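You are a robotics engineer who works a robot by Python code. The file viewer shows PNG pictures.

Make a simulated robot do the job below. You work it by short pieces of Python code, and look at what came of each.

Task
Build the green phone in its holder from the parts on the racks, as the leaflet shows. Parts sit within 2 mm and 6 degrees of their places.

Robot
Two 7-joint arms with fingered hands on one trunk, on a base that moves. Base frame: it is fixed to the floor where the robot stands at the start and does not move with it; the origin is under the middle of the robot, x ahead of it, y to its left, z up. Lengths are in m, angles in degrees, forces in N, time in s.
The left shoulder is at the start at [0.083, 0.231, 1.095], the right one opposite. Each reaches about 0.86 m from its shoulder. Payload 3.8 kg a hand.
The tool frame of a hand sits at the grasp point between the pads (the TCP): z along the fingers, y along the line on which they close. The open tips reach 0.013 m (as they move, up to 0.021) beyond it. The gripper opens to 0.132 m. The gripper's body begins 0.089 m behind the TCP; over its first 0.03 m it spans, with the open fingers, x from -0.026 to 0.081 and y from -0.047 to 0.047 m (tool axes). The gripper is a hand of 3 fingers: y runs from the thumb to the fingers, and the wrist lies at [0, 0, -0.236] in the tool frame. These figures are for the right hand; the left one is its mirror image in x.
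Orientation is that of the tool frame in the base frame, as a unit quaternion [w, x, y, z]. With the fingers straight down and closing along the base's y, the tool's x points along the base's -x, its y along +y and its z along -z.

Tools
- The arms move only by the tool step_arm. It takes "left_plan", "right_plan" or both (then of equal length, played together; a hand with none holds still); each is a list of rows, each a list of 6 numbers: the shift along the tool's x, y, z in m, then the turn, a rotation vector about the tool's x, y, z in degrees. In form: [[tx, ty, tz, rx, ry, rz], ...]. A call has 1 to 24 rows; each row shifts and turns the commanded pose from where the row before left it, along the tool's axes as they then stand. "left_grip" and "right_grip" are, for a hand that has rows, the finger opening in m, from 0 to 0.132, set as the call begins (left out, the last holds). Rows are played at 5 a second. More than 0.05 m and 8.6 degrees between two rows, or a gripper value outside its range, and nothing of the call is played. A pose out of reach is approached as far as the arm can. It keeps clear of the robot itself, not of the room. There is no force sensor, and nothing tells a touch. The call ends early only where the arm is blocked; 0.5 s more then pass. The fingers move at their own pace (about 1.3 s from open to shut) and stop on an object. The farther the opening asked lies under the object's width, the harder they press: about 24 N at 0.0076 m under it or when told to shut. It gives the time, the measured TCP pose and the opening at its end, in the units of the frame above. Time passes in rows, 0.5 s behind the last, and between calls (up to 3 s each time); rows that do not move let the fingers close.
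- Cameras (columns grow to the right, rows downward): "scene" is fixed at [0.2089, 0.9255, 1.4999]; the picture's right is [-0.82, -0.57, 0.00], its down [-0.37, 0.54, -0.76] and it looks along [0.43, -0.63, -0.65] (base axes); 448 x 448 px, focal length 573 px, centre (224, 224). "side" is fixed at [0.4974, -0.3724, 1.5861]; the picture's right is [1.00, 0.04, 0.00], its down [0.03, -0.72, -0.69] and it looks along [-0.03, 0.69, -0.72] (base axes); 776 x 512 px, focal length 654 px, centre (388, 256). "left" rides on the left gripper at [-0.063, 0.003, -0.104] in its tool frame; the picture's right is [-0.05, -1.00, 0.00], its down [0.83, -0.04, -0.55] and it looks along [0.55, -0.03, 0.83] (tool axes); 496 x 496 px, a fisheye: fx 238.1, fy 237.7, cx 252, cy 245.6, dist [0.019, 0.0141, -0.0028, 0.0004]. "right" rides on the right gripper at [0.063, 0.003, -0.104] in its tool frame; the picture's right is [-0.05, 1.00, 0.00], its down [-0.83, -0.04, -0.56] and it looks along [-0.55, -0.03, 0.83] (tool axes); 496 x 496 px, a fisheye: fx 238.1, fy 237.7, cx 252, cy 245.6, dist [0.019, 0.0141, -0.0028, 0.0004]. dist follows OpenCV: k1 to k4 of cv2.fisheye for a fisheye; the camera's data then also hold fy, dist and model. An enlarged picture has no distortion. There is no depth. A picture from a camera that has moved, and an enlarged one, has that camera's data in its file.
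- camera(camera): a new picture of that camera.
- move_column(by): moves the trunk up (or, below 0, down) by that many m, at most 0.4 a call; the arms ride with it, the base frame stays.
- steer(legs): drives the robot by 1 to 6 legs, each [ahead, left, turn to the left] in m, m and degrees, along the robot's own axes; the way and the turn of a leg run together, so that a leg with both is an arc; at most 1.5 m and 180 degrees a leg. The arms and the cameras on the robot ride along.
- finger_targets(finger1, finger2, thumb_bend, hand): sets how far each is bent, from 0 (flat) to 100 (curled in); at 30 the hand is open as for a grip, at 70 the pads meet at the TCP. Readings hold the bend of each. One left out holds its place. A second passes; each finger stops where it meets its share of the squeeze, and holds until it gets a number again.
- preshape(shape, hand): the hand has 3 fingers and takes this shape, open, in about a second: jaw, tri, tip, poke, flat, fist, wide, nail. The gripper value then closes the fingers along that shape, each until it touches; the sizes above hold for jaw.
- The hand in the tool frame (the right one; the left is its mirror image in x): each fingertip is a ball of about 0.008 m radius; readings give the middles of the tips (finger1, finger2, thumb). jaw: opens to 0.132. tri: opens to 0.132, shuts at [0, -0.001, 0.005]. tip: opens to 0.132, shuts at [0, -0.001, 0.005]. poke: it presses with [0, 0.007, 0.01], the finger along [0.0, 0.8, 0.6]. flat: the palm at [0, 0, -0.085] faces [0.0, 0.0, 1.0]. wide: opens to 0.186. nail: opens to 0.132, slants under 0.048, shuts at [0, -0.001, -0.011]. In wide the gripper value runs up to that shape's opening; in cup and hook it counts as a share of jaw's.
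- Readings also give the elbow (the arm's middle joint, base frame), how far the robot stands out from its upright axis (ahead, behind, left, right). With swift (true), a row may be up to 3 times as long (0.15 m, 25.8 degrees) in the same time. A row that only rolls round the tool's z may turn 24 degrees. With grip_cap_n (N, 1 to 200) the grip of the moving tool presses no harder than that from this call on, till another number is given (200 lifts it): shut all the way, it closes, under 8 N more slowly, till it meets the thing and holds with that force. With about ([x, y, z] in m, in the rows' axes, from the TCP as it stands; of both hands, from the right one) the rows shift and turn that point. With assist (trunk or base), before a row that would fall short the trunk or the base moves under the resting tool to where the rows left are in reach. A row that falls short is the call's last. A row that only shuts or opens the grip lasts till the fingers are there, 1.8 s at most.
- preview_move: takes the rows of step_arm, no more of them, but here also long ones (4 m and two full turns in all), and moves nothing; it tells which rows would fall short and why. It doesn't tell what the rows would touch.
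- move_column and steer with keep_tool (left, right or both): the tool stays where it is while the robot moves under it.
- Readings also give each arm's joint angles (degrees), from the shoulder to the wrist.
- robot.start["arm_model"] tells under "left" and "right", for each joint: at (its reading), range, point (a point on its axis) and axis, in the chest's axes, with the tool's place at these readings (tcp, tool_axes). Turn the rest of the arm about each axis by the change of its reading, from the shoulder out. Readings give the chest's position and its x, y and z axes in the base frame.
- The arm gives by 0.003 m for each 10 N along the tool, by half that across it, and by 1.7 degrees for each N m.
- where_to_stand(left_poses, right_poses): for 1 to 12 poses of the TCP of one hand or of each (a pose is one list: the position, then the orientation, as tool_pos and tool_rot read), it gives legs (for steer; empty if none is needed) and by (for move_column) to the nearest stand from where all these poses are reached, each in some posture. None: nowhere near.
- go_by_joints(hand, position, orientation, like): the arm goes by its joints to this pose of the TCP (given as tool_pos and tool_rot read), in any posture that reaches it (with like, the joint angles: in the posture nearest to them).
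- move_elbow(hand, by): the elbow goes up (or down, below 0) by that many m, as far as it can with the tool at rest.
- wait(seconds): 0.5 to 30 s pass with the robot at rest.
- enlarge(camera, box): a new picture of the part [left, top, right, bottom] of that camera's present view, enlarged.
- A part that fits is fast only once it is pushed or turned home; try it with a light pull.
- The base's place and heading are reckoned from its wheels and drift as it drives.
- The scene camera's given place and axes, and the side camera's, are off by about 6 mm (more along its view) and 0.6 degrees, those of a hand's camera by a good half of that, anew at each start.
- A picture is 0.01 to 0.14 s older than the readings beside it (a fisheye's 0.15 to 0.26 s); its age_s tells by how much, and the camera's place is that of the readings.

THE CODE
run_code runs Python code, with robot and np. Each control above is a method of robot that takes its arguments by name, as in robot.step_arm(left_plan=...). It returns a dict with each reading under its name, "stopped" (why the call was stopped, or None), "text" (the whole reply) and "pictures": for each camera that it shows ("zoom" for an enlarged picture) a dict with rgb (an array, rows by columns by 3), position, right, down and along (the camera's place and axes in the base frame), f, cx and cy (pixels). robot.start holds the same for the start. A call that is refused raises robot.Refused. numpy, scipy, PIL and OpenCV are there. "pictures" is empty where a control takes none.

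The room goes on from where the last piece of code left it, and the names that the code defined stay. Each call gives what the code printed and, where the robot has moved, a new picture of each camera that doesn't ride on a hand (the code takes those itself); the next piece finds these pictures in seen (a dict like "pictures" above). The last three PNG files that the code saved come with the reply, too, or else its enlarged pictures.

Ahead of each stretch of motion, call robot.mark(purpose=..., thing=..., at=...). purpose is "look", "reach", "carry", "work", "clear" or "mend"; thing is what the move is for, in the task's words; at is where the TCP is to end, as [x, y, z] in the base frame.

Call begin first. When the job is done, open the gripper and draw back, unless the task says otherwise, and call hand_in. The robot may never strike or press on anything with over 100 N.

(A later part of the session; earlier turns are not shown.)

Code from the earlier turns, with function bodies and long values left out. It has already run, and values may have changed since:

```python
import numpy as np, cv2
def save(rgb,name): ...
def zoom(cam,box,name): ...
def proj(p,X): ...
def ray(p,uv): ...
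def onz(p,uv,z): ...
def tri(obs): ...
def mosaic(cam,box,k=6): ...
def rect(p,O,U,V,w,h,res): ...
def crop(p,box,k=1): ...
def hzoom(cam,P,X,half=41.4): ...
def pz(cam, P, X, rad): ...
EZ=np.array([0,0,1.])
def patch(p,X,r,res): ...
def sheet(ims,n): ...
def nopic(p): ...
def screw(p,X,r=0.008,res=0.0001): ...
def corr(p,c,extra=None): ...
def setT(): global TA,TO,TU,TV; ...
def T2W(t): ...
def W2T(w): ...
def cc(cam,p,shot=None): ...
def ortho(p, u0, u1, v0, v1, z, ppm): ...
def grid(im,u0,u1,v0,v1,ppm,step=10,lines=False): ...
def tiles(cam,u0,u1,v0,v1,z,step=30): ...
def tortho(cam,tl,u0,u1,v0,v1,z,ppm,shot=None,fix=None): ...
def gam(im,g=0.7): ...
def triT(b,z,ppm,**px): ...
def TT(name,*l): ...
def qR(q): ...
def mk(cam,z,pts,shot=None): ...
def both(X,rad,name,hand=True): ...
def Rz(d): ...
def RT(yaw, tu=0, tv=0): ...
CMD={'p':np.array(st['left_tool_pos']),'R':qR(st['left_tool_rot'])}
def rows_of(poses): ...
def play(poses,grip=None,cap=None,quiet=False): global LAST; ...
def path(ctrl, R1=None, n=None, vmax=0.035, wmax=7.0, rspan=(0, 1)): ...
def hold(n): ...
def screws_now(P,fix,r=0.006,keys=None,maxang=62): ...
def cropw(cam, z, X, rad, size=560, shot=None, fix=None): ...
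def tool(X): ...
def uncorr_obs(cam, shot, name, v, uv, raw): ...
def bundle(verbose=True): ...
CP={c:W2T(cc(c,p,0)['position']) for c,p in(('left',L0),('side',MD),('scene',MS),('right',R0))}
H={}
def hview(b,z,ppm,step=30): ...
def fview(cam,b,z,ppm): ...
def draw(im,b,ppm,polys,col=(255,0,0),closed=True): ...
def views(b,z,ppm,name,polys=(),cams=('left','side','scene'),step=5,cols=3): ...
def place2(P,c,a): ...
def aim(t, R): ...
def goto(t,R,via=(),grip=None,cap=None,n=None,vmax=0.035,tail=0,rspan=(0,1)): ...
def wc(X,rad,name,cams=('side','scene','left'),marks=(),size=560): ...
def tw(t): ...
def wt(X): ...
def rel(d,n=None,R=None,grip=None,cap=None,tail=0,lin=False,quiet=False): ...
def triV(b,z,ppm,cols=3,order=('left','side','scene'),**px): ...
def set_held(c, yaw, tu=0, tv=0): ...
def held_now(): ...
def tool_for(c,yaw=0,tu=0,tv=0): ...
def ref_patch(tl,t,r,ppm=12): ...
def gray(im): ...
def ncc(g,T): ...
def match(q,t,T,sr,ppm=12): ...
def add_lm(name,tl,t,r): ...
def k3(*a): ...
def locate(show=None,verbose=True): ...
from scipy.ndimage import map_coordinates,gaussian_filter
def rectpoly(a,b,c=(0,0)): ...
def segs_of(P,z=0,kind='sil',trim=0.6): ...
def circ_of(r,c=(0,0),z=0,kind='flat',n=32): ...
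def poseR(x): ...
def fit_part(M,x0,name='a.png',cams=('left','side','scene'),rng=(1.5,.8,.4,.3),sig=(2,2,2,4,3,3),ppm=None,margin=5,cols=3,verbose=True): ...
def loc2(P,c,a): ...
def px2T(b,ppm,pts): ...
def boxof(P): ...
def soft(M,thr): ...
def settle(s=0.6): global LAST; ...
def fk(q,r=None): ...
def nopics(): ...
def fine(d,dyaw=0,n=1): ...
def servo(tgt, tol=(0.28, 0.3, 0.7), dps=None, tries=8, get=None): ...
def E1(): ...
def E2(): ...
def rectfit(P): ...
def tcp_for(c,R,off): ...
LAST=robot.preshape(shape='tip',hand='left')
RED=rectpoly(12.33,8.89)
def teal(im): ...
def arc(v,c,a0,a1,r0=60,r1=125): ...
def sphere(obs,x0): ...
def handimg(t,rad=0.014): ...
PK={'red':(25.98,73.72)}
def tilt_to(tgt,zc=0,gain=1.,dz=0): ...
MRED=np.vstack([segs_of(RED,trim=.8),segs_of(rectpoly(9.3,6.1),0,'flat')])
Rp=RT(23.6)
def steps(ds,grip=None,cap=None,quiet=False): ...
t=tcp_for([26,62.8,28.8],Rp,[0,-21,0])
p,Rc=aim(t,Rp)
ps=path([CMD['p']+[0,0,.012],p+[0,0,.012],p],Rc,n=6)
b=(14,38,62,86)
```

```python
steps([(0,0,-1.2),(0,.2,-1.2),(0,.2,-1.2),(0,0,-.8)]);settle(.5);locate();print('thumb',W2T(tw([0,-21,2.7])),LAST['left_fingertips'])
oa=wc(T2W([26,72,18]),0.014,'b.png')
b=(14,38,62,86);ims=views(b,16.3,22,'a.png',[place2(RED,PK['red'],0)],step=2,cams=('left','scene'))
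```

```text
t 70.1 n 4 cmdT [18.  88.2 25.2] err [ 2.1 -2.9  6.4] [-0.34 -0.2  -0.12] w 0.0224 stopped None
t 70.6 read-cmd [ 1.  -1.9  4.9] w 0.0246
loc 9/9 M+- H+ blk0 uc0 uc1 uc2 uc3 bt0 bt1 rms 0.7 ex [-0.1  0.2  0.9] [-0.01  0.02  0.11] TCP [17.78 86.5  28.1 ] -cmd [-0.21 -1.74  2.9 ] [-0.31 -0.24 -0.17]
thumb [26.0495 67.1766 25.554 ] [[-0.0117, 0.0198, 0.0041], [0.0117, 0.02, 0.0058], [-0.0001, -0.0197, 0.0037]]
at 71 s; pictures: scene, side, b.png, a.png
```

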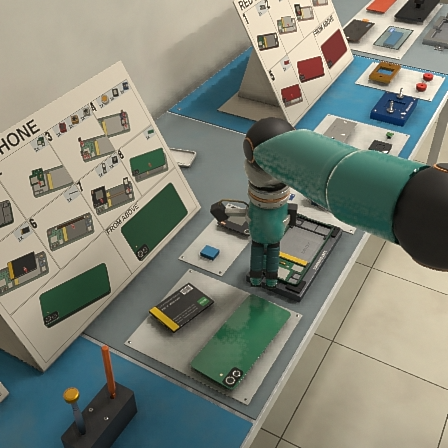

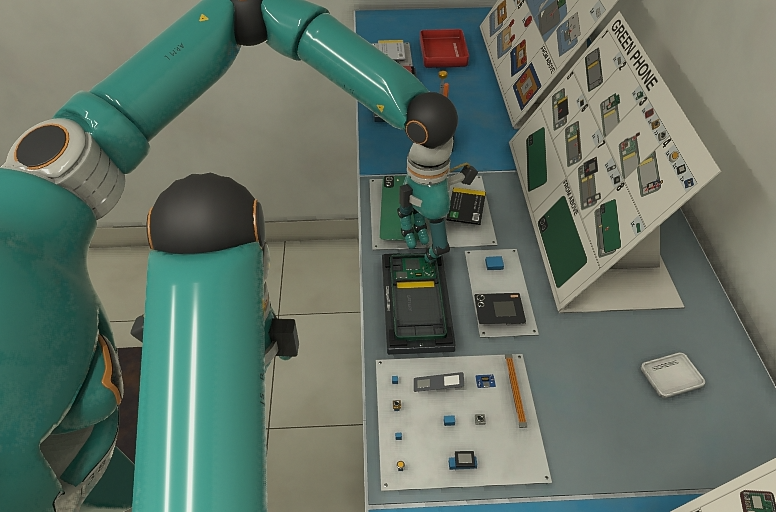

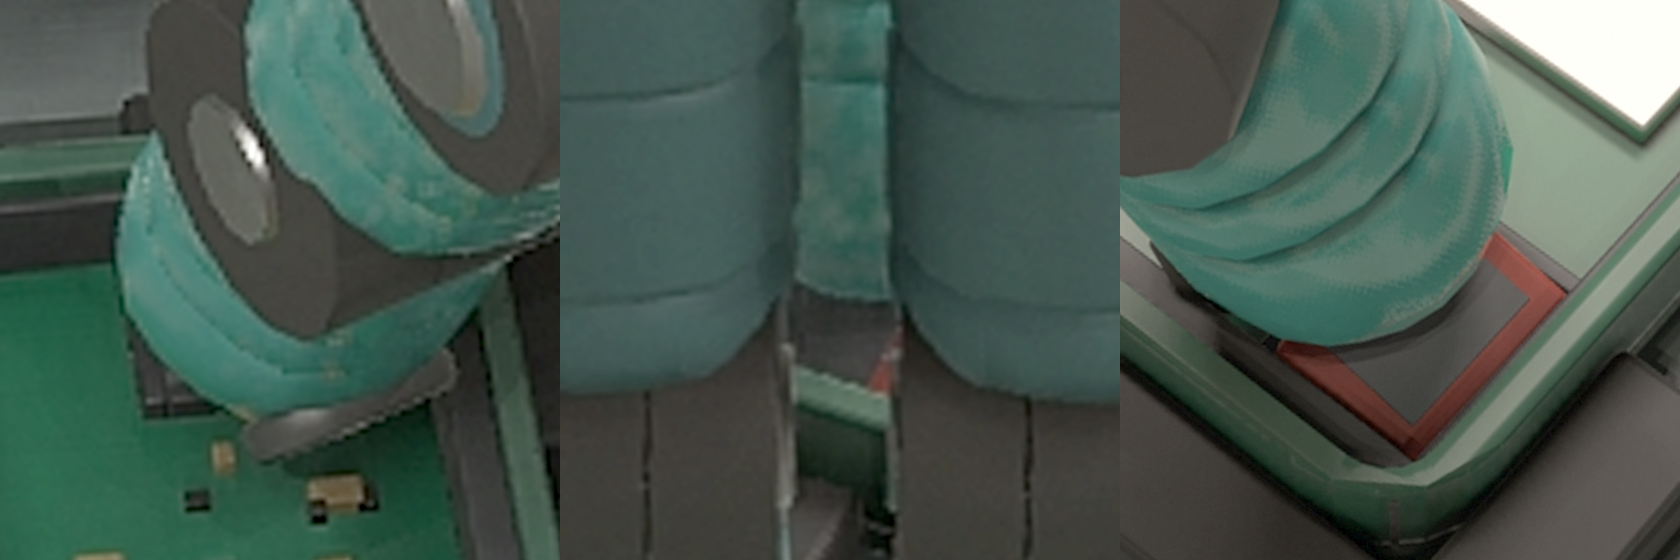

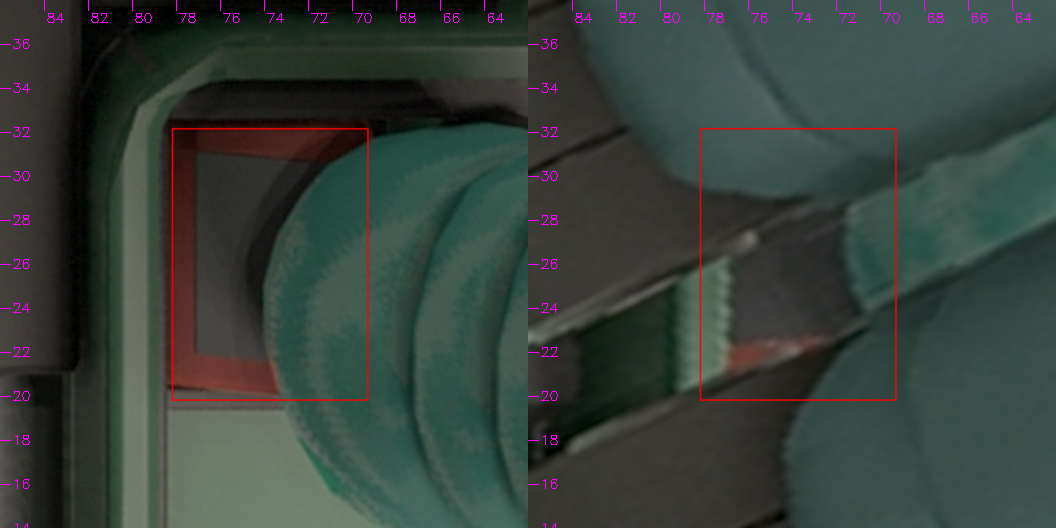

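```python
robot.mark(purpose='look',thing='red earpiece',at=[float(a) for a in T2W([8,52,45])])
H['dp']=np.array([-.4,.8,-1.7]);H['dr']=np.array([.1,-.1,.27])
p,Rc=aim([10,49,42],Rp);ps=path([CMD['p']+[0,0,.022],p],Rc,n=6);play(ps);settle(.5);locate();print(CP['left'])
b=(16,36,64,84);im=hview(b,16.3,45,step=10);save(grid(gam(im,.7),*b,45,1),'a.png')
oa=wc(T2W([26,73,17]),0.011,'b.png')
```

```text
t 72.2 n 6 cmdT [10.4 48.2 43.7] err [ 0.6 -1.1  0.4] [0.08 0.02 0.24] w 0.0234 stopped None
t 72.7 read-cmd [ 0.6 -1.   0.4] w 0.0234
loc 11/11 M+- M-+ S++ H+ M-- uc0 uc1 uc2 uc3 bt0 lc0 rms 0.5 ex [0.7 0.7 1.9] [-0.01 -0.06 -0.04] TCP [ 9.93 48.71 42.39] -cmd [-0.47  0.51 -1.31] [ 0.13 -0.11  0.1 ]
[ 64.1248  72.3302 146.033 ]
at 73 s; pictures: scene, side, a.png, b.png
```

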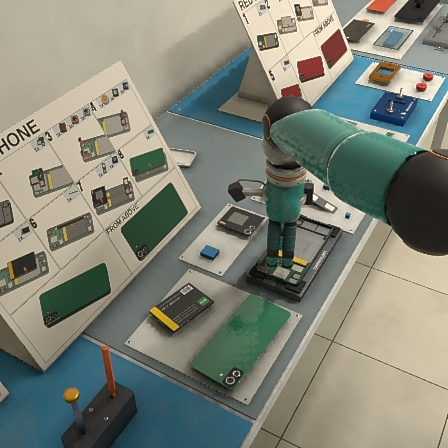

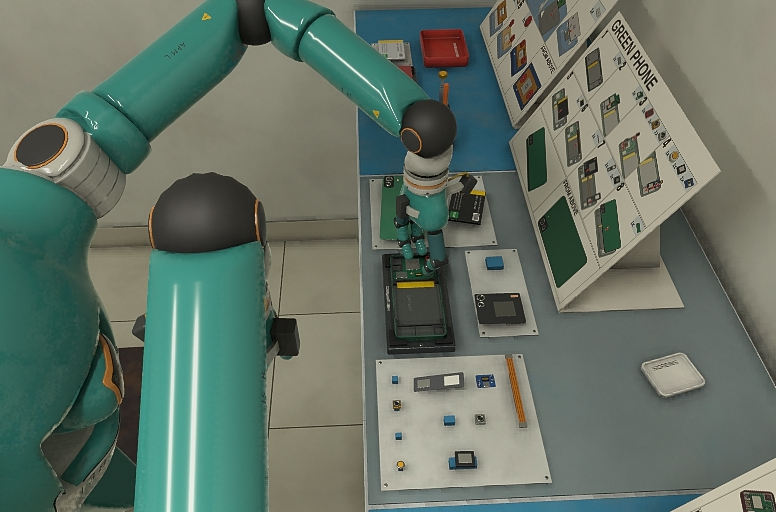

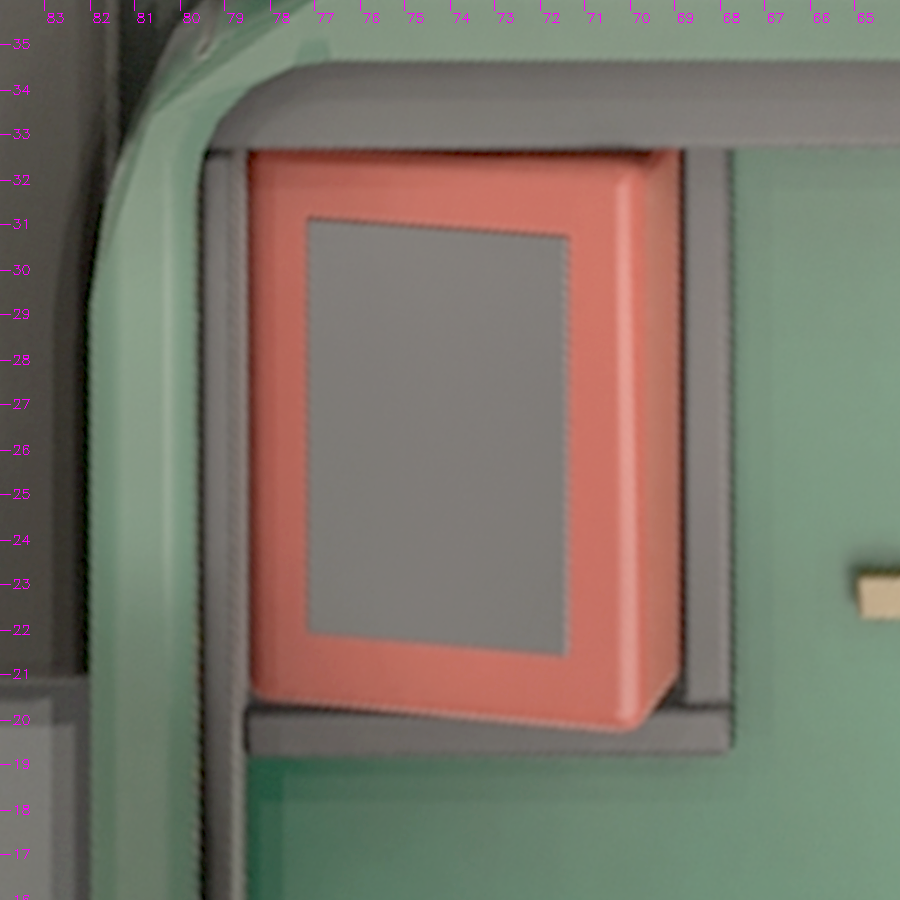

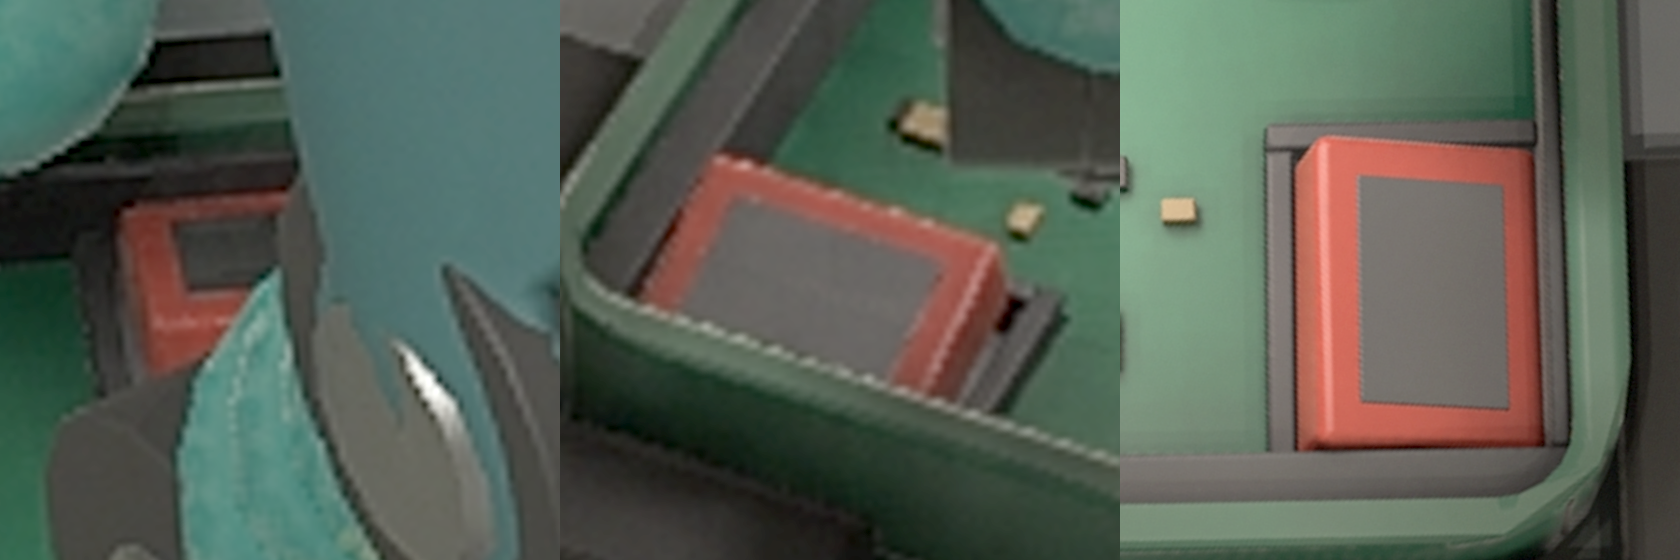

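```python
robot.mark(purpose='mend',thing='red earpiece',at=[float(a) for a in T2W([18,86,27])])
t=tcp_for([26.3,64.6,29.4],Rp,[0,-21,0]);p,Rc=aim(t,Rp)
ps=path([p+[0,0,.010],p],Rc,n=5)
for k in range(1,6):ps.append((p+(TV*5.5-EZ*6)*1e-3*k/5,Rc))
play(ps);settle(.5);locate();print('thumb',W2T(tw([0,-21,2.7])),LAST['left_fingertips'])
oa=wc(T2W([26,72,18]),0.014,'b.png')
b=(14,38,62,86);ims=views(b,16.3,22,'a.png',step=2,cams=('left','scene'))
```

```text
t 75.1 n 10 cmdT [18.4 88.8 24.7] err [-0.4 -3.9  6.5] [-0.52 -0.27 -0.29] w 0.0249 stopped None
t 75.6 read-cmd [-0.3 -4.1  6.5] w 0.0249
loc 9/9 M+- H+ blk0 uc0 uc1 uc2 uc3 bt0 bt1 rms 0.8 ex [-0.8 -0.4  1.4] [-0.04 -0.07  0.  ] TCP [17.06 86.12 27.54] -cmd [-1.3  -2.71  2.83] [-0.53 -0.47 -0.28]
thumb [25.3602 66.7904 25.1193] [[-0.0117, 0.0198, 0.0041], [0.0117, 0.02, 0.0058], [-0.0007, -0.021, 0.0039]]
at 76 s; pictures: scene, side, b.png, a.png
```

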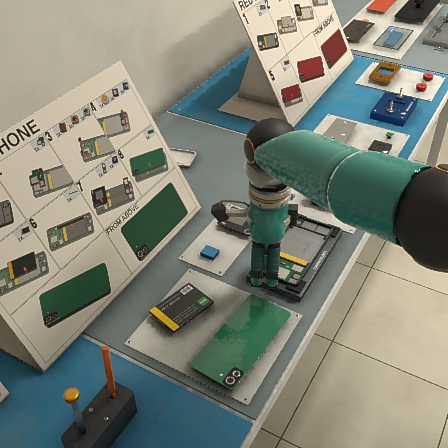

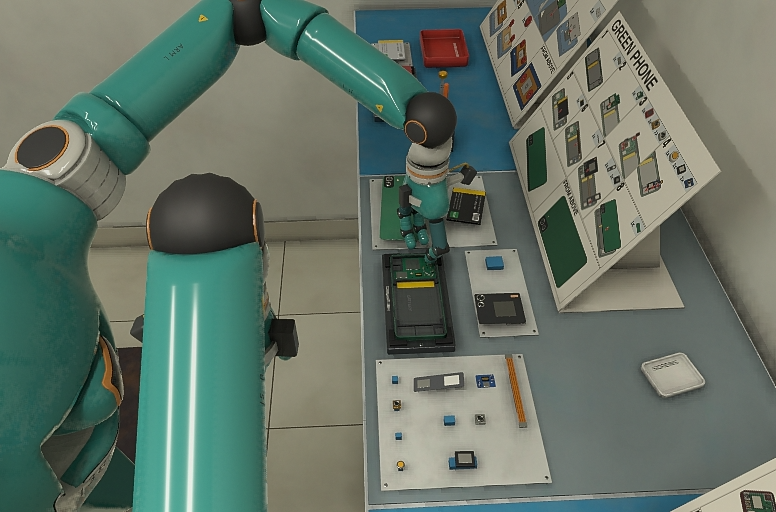

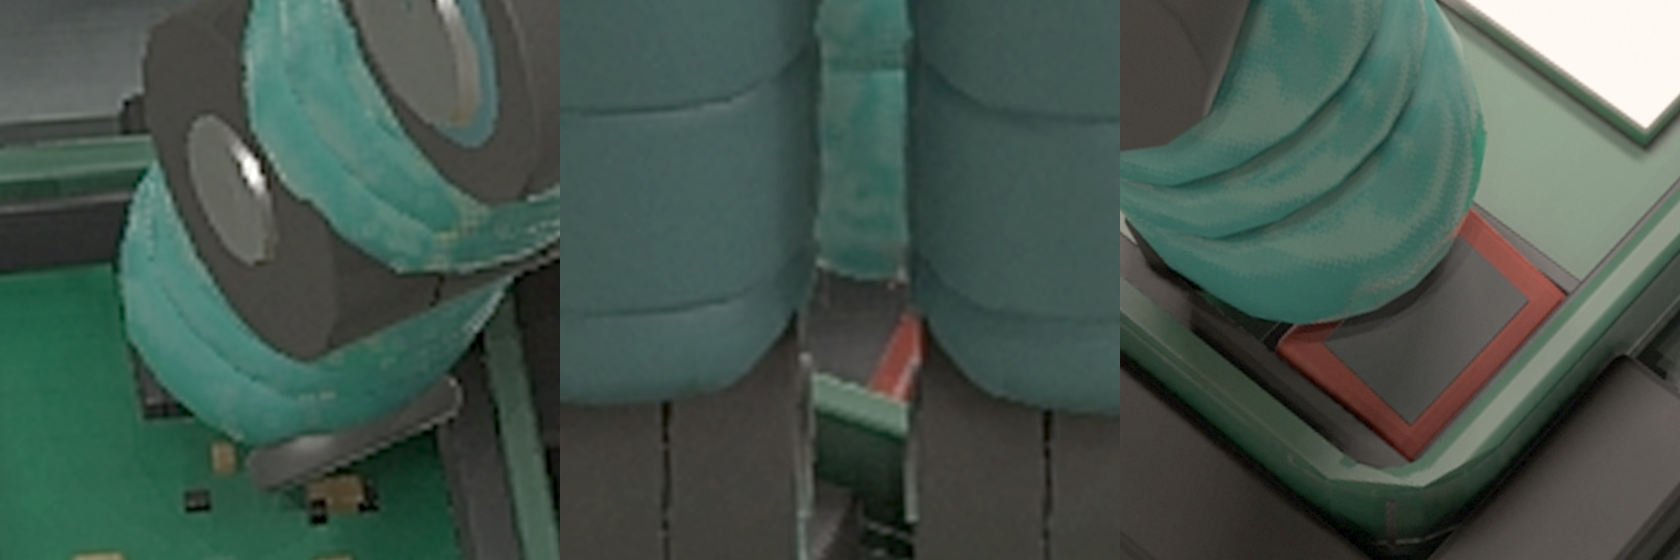

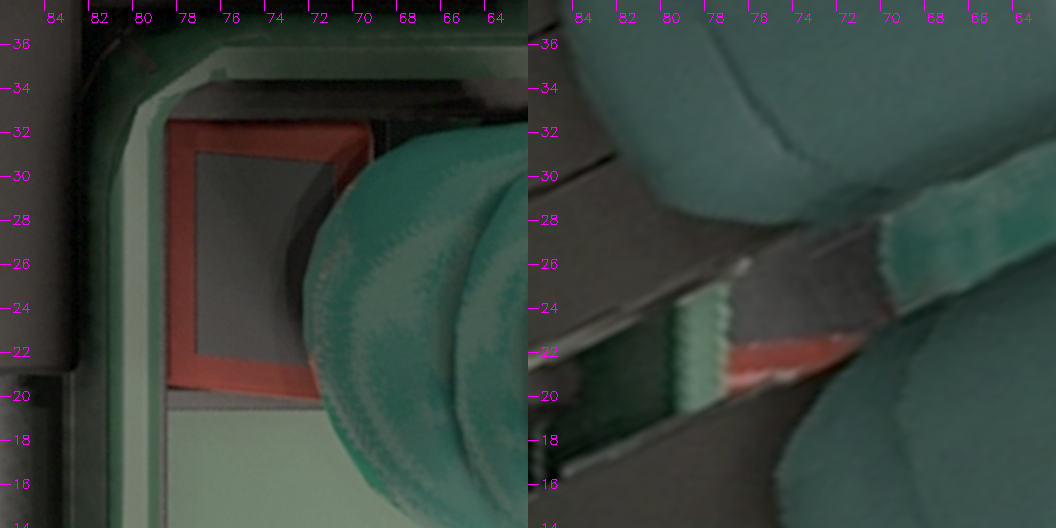

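```python
H['dp']=np.array([-.2,.9,-1.7]);H['dr']=np.array([.05,-.1,.1]);Rp=RT(0)
t=tcp_for([26.2,68.0,31.5],Rp,[0,-21,0]);p,Rc=aim(t,Rp)
ps=path([CMD['p']+[0,0,.013]-TV*.003,p+[0,0,.005],p],Rc,n=8,rspan=(.2,1))
play(ps);settle(.5);locate();print('thumb',W2T(tw([0,-21,2.7])),LAST['left_fingertips'])
oa=wc(T2W([26,71,18]),0.012,'b.png')
```

```text
t 77.6 n 8 cmdT [26.4 88.1 33.2] err [ 0.9 -0.9 -0.4] [-0.06  0.01  0.  ] w 0.0232 stopped None
t 78.1 read-cmd [ 0.8 -0.9 -0.5] w 0.0232
loc 14/15 B+- B-- B-+ M+- H+ uc0 uc1 uc2 uc3 bt0 bt1 bt2 bc0 bc1 rms 0.4 ex [-0.4 -0.6  2.3] [-0.03 -0.1   0.07] TCP [26.11 88.86 30.59] -cmd [-0.29  0.76 -2.61] [-0.02 -0.13  0.16]
thumb [26.1316 67.8534 27.9137] [[-0.0117, 0.0198, 0.0041], [0.0117, 0.02, 0.0058], [-0.0007, -0.021, 0.0039]]
at 78 s; pictures: scene, side, b.png
```

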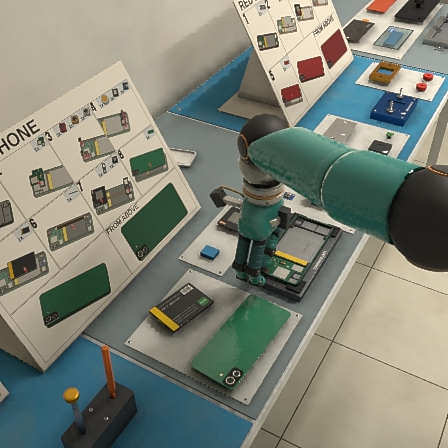

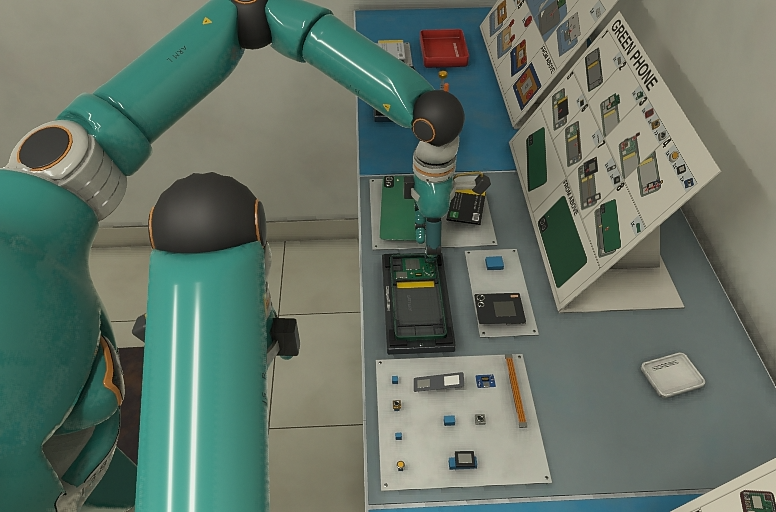

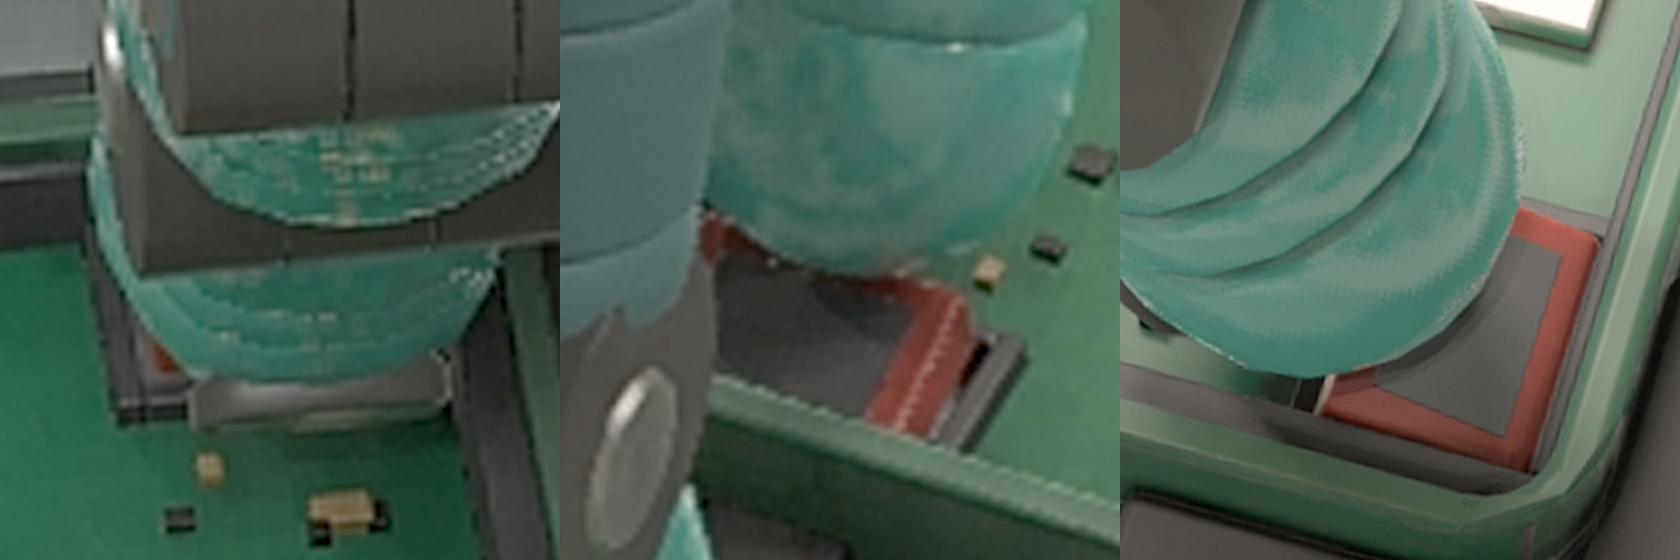

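```python
steps([(-.3,0,-1.3),(0,0,-1.2)]);settle(.5);locate();print('thumb',W2T(tw([0,-21,2.7])),LAST['left_fingertips'][2])
o1=wc(T2W([26,71,18]),0.012,None)
steps([(0,-.8,0),(0,-.8,0),(0,-.8,0)]);settle(.5);locate();print('thumb',W2T(tw([0,-21,2.7])),LAST['left_fingertips'][2])
o2=wc(T2W([26,71,18]),0.012,None);save(np.vstack([o1['im'],o2['im']]),'b.png')
```

```text
t 79.0 n 2 cmdT [26.1 88.1 30.7] err [1.3 1.4 0.9] [-0.06  0.01  0.12] w 0.0234 stopped None
t 79.5 read-cmd [1.2 1.4 0.6] w 0.0244
loc 14/15 B+- B-- B-+ M+- H+ uc0 uc1 uc2 uc3 bt0 bt1 bt2 bc0 bc1 rms 0.4 ex [-0.7 -0.3  2.4] [ 0.01 -0.11  0.04] TCP [25.83 89.16 28.67] -cmd [-0.27  1.06 -2.03] [-0.07 -0.15  0.18]
thumb [25.8618 68.1519 26.0139] [-0.0007, -0.021, 0.0039]
t 80.3 n 3 cmdT [26.1 85.7 30.7] err [ 1.4 -0.5 -0.3] [-0.06  0.01  0.12] w 0.0244 stopped None
t 80.8 read-cmd [ 1.5 -0.4 -0.3] w 0.0244
loc 14/15 B+- B-- B-+ M+- H+ uc0 uc1 uc2 uc3 bt0 bt1 bt2 bc0 bc1 rms 0.4 ex [-0.5 -0.7  1.8] [ 0.04 -0.14 -0.04] TCP [25.92 86.7  28.48] -cmd [-0.18  1.   -2.22] [-0.03 -0.11  0.17]
thumb [25.9507 65.696  25.8071] [-0.0007, -0.021, 0.0039]
at 81 s; pictures: scene, side, b.png
```

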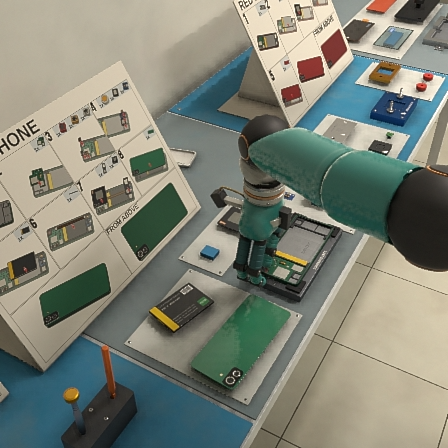

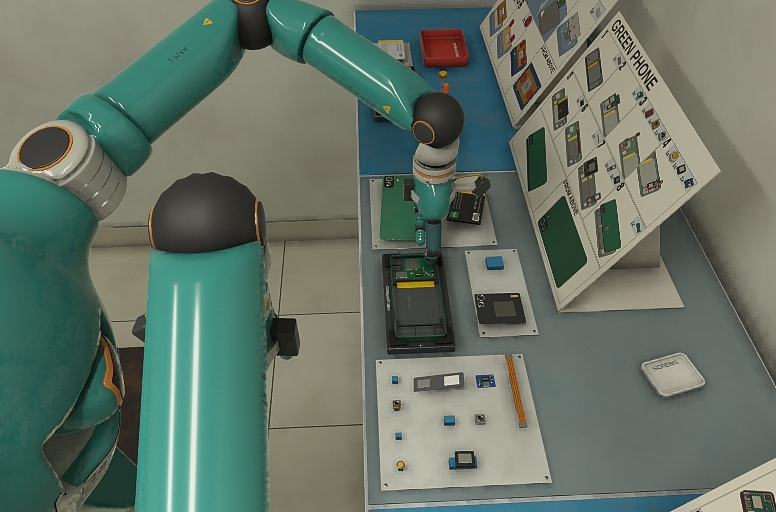

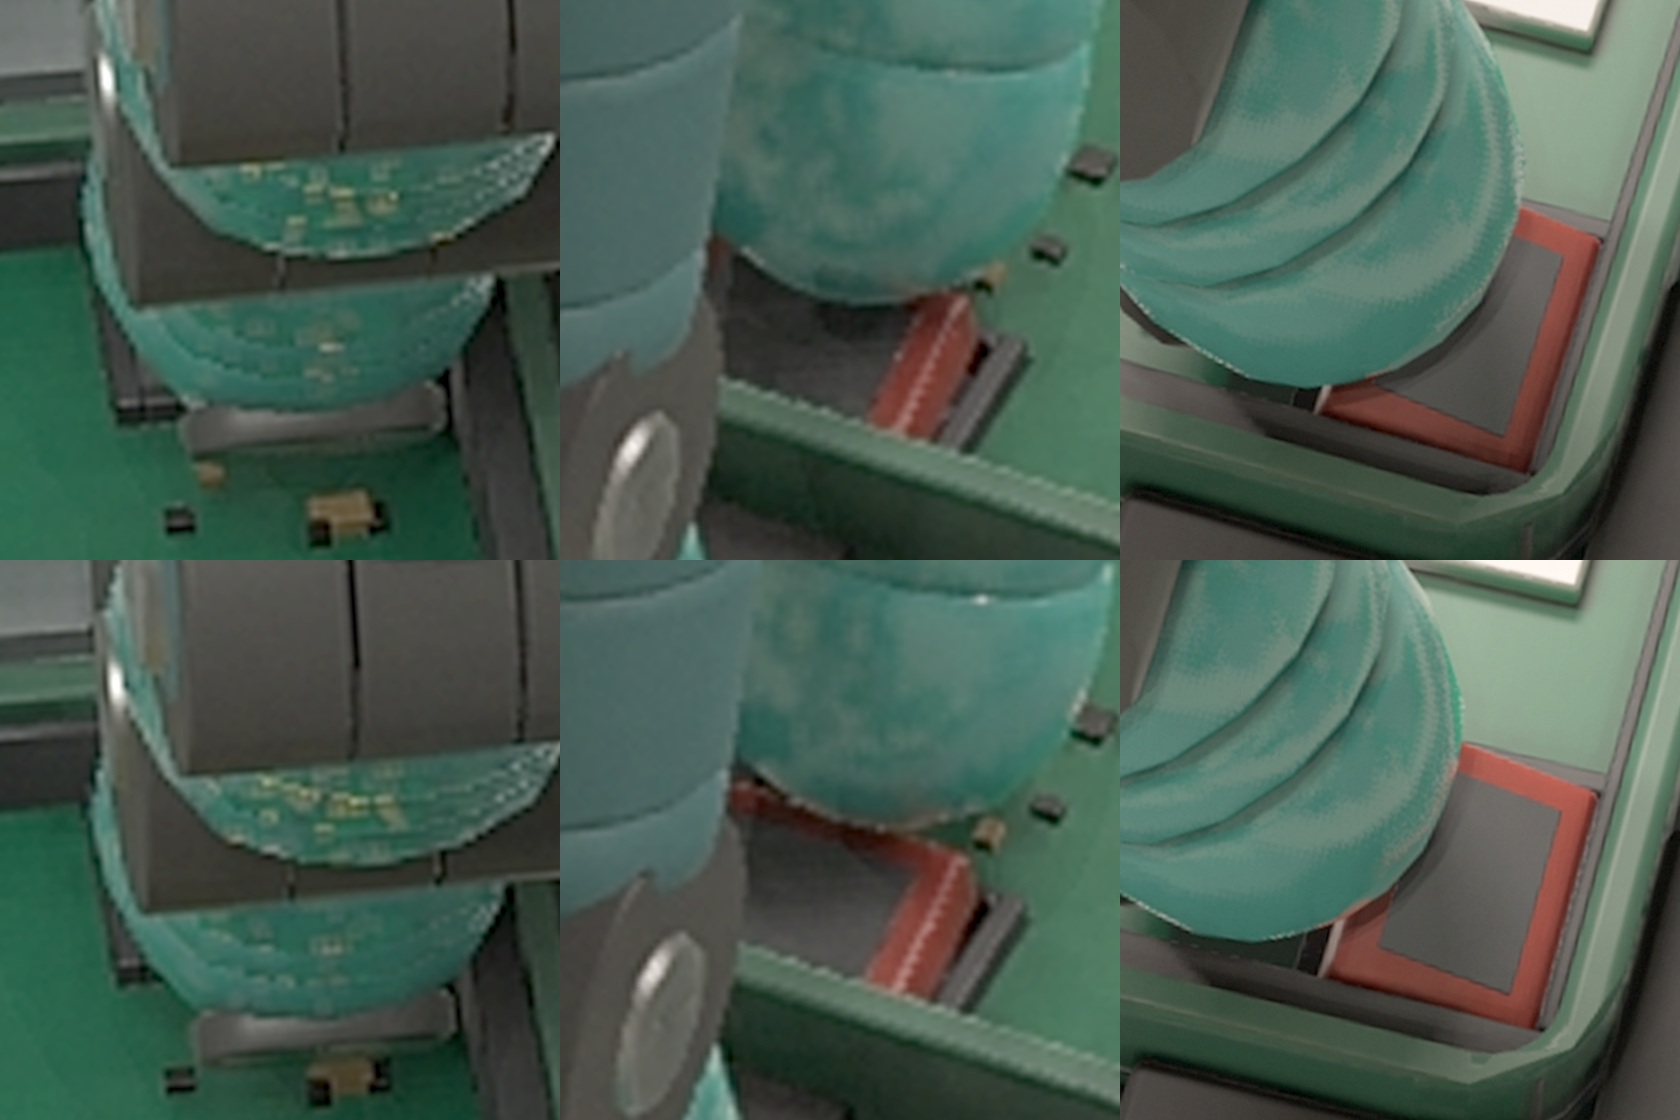

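```python
o2=wc(tw([0,-21,5]),0.016,'b.png')
def arc2(v,c,a0,a1,r0,r1):
    g=gaussian_filter(v['rgb'].astype(np.float32),(1,1,0));t=(g[...,1]+g[...,2])/2-g[...,0];t=t/(g.mean(2)+20)+0.8*(g[...,2]-g[...,1])/(g.mean(2)+20);out=[]
    for a in np.radians(np.linspace(a0,a1,15)):
        rr=np.arange(r0,r1,.5);s=map_coordinates(t,[c[1]+rr*np.sin(a),c[0]+rr*np.cos(a)],order=1);k=np.argmin(np.gradient(s))
        out.append((c[0]+rr[k]*np.cos(a)+.5,c[1]+rr[k]*np.sin(a)+.5))
    return out
print(wt(T2W([26,69.95,18.85])))
```

```text
[ -0.1 -16.7   9.7]
at 81 s; pictures: b.png
```

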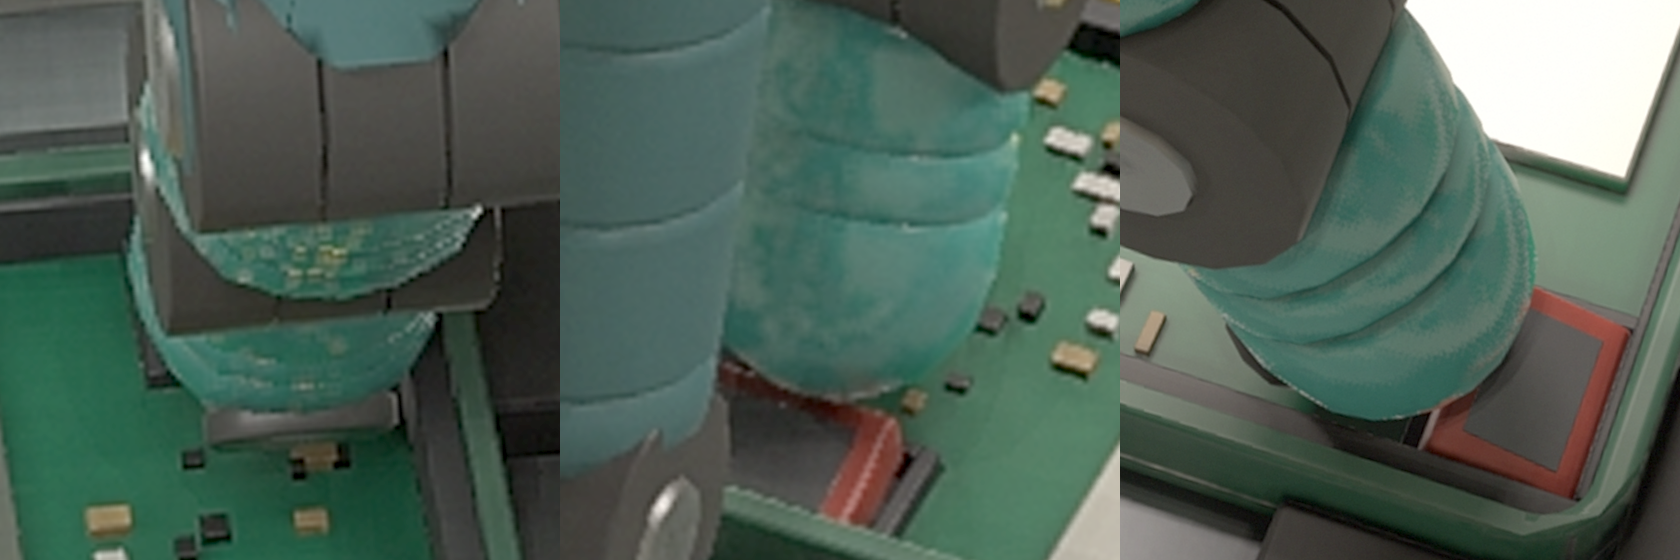

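```python
steps([(0,1.0,0),(0,.5,-1.2),(0,.5,-1.2),(0,.5,-1.2),(0,.5,-1.2)]);settle(.5);locate();print('thumb',W2T(tw([0,-21,1.9])),LAST['left_fingertips'][2])
o1=wc(T2W([26,71,18]),0.012,'b.png')
```

```text
t 81.9 n 5 cmdT [26.1 88.7 25.9] err [ 1.  -0.7  3.7] [-0.28 -0.22  0.12] w 0.0248 stopped None
t 82.4 read-cmd [ 1.  -0.6  3.6] w 0.0248
loc 14/15 B+- B-- B-+ M+- H+ uc0 uc1 uc2 uc3 bt0 bt1 bt2 bc0 bc1 rms 0.3 ex [-0.4 -0.3  2.2] [ 0.04 -0.1   0.07] TCP [26.19 88.08 27.92] -cmd [ 0.09 -0.62  2.02] [-0.46 -0.3   0.07]
thumb [26.1823 67.0601 26.2125] [0.0007, -0.0217, 0.0038]
at 82 s; pictures: scene, side, b.png
```

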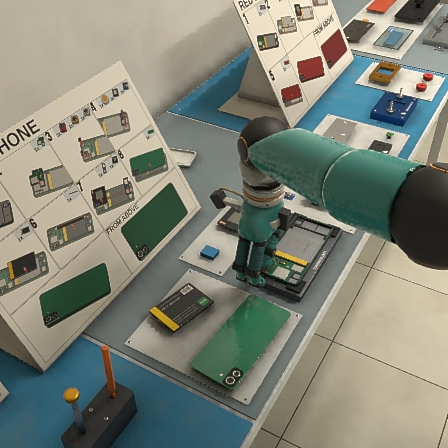

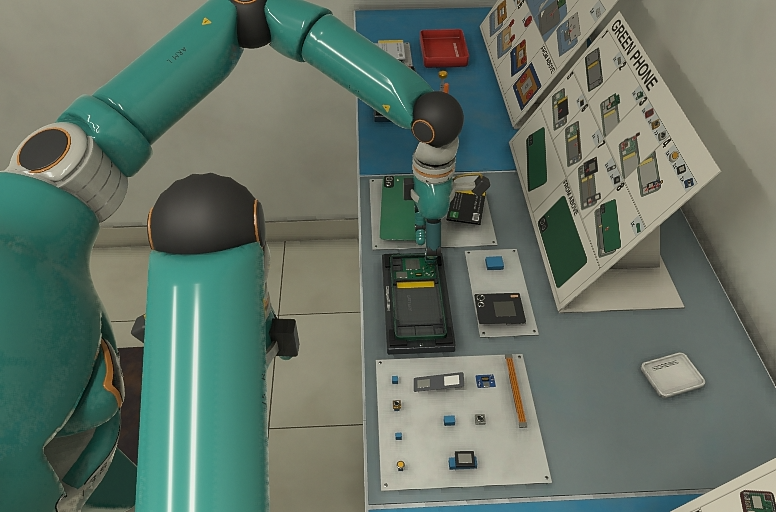

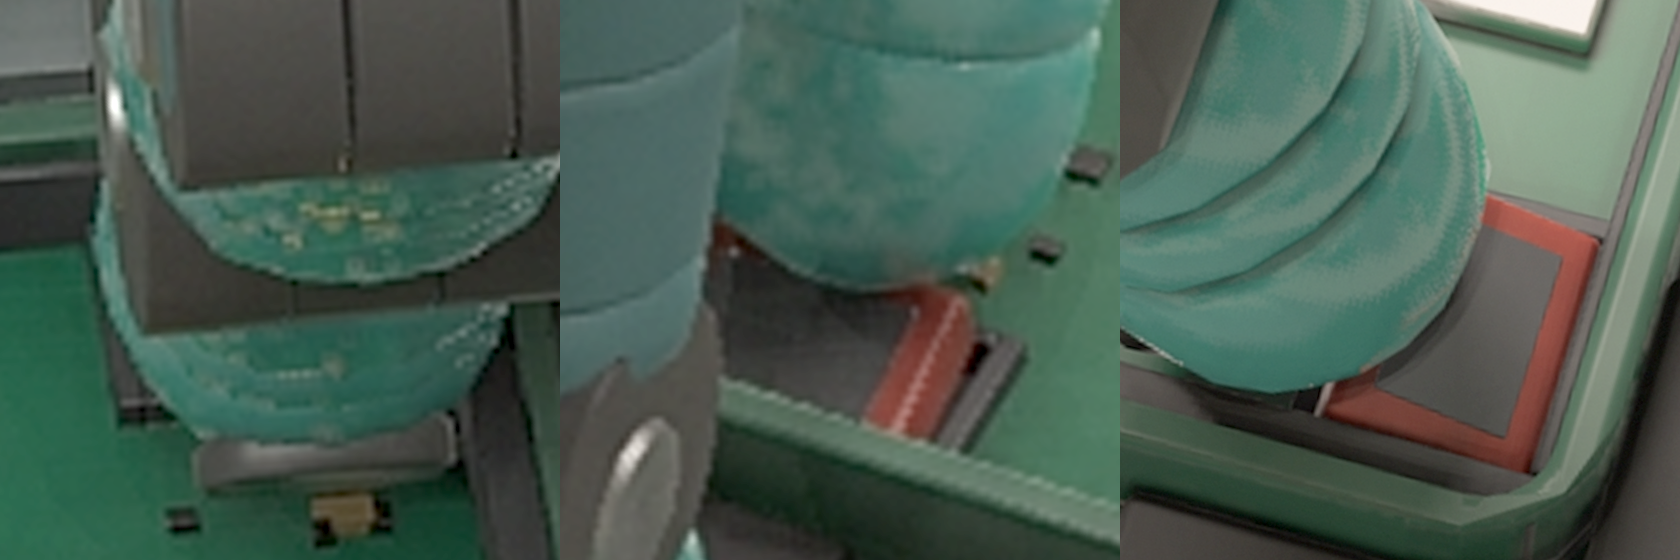

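```python
steps([(0,-1.2,.6),(0,-1.1,.5),(0,-1,.2),(0,-.8,0)]);settle(.5);locate();print('thumb',W2T(tw([0,-21,1.9])),LAST['left_fingertips'][2])
o1=wc(T2W([26,71,18]),0.012,'b.png')
```

```text
t 83.7 n 4 cmdT [26.1 84.6 27.2] err [ 1.2 -0.3  2.7] [-0.27 -0.34  0.23] w 0.0221 stopped None
t 84.2 read-cmd [0.8 0.1 2.6] w 0.0229
loc 12/15 B-+ M+- H+ uc0 uc1 uc2 uc3 bt0 bt1 bt2 bc0 bc1 rms 0.3 ex [-0.9 -0.6  2. ] [ 0.07 -0.02  0.08] TCP [24.97 85.03 27.97] -cmd [-1.13  0.43  0.77] [-0.2  -0.4   0.18]
thumb [25.0056 64.0213 26.1621] [0.0001, -0.0209, 0.0039]
at 86 s; pictures: scene, side, b.png
```

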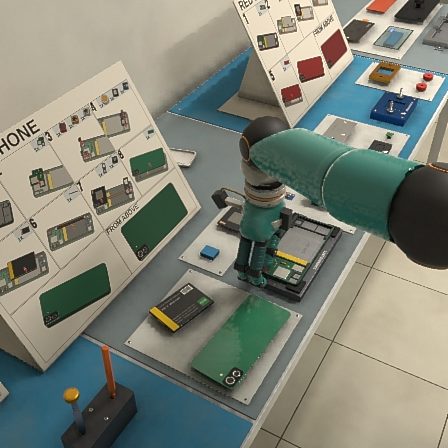

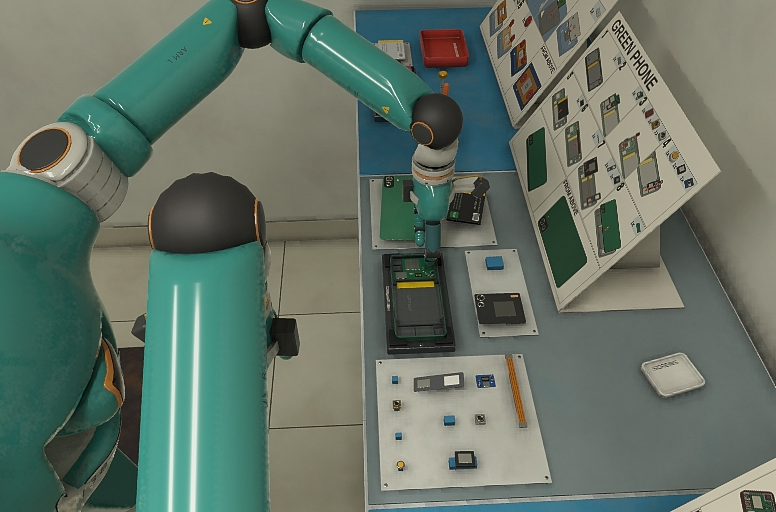

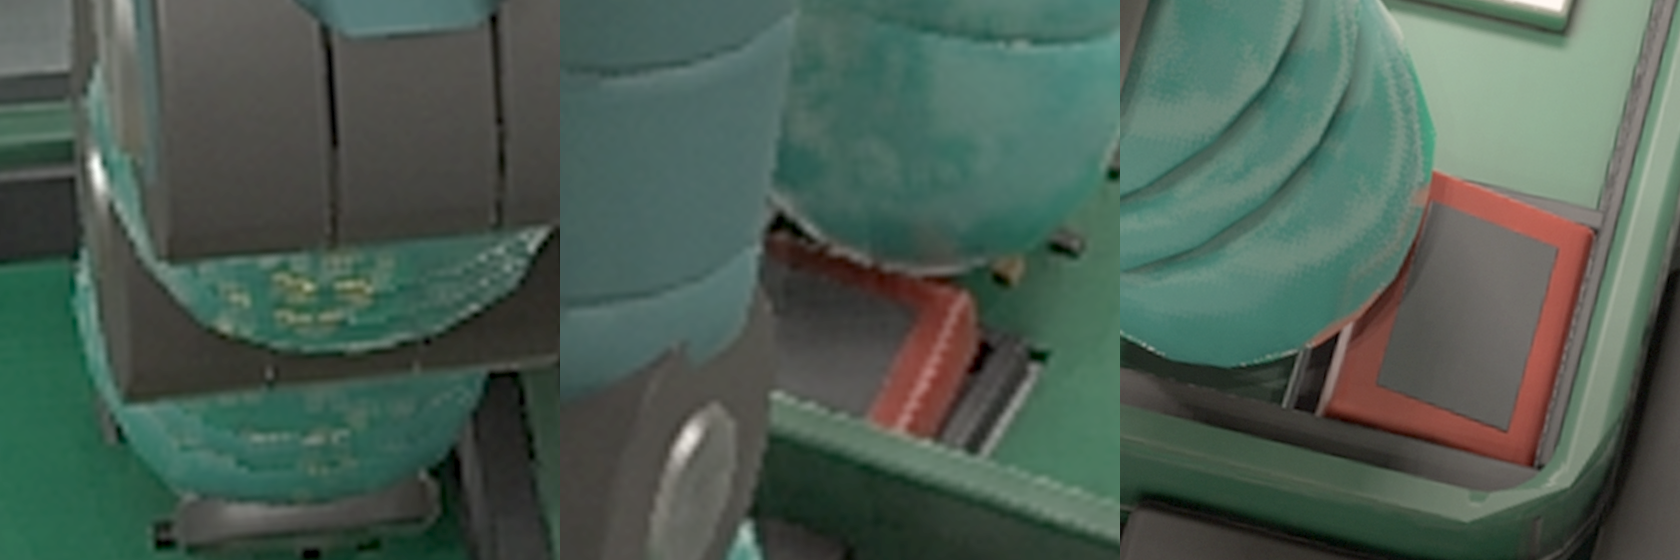

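```python
H['dp']=np.array([-.25,.9,-2.2]);H['dr']=np.array([-.03,-.12,.16])
t=tcp_for([26.2,70.9,34.5],Rp,[0,-21,0]);p,Rc=aim(t,Rp)
ps=path([CMD['p']+[0,0,.012]-TV*.002,p+[0,0,.003],p],Rc,n=5)
for k in(2,3.5,5,6.5,7.5):ps.append((p-EZ*k*1e-3+TV*k*.1e-3,Rc))
play(ps);settle(.5);locate();print('thumb',W2T(tw([0,-21,1.9])),LAST['left_fingertips'][2])
o1=wc(T2W([26,71,18]),0.012,'b.png')
```

```text
t 88.2 n 10 cmdT [26.5 91.8 29.2] err [ 0.1 -1.   3.2] [-0.36 -0.25  0.06] w 0.0237 stopped None
t 88.7 read-cmd [ 0.1 -1.1  3.3] w 0.0234
loc 14/15 B+- B-- B-+ M+- H+ uc0 uc1 uc2 uc3 bt0 bt1 bt2 bc0 bc1 rms 0.4 ex [-1.4 -0.7  1.2] [-0.   -0.09  0.06] TCP [26.15 91.79 30.08] -cmd [-0.3   0.04  0.88] [-0.34 -0.18  0.12]
thumb [26.1395 70.7775 28.2939] [0.0003, -0.021, 0.004]
at 89 s; pictures: scene, side, b.png
```

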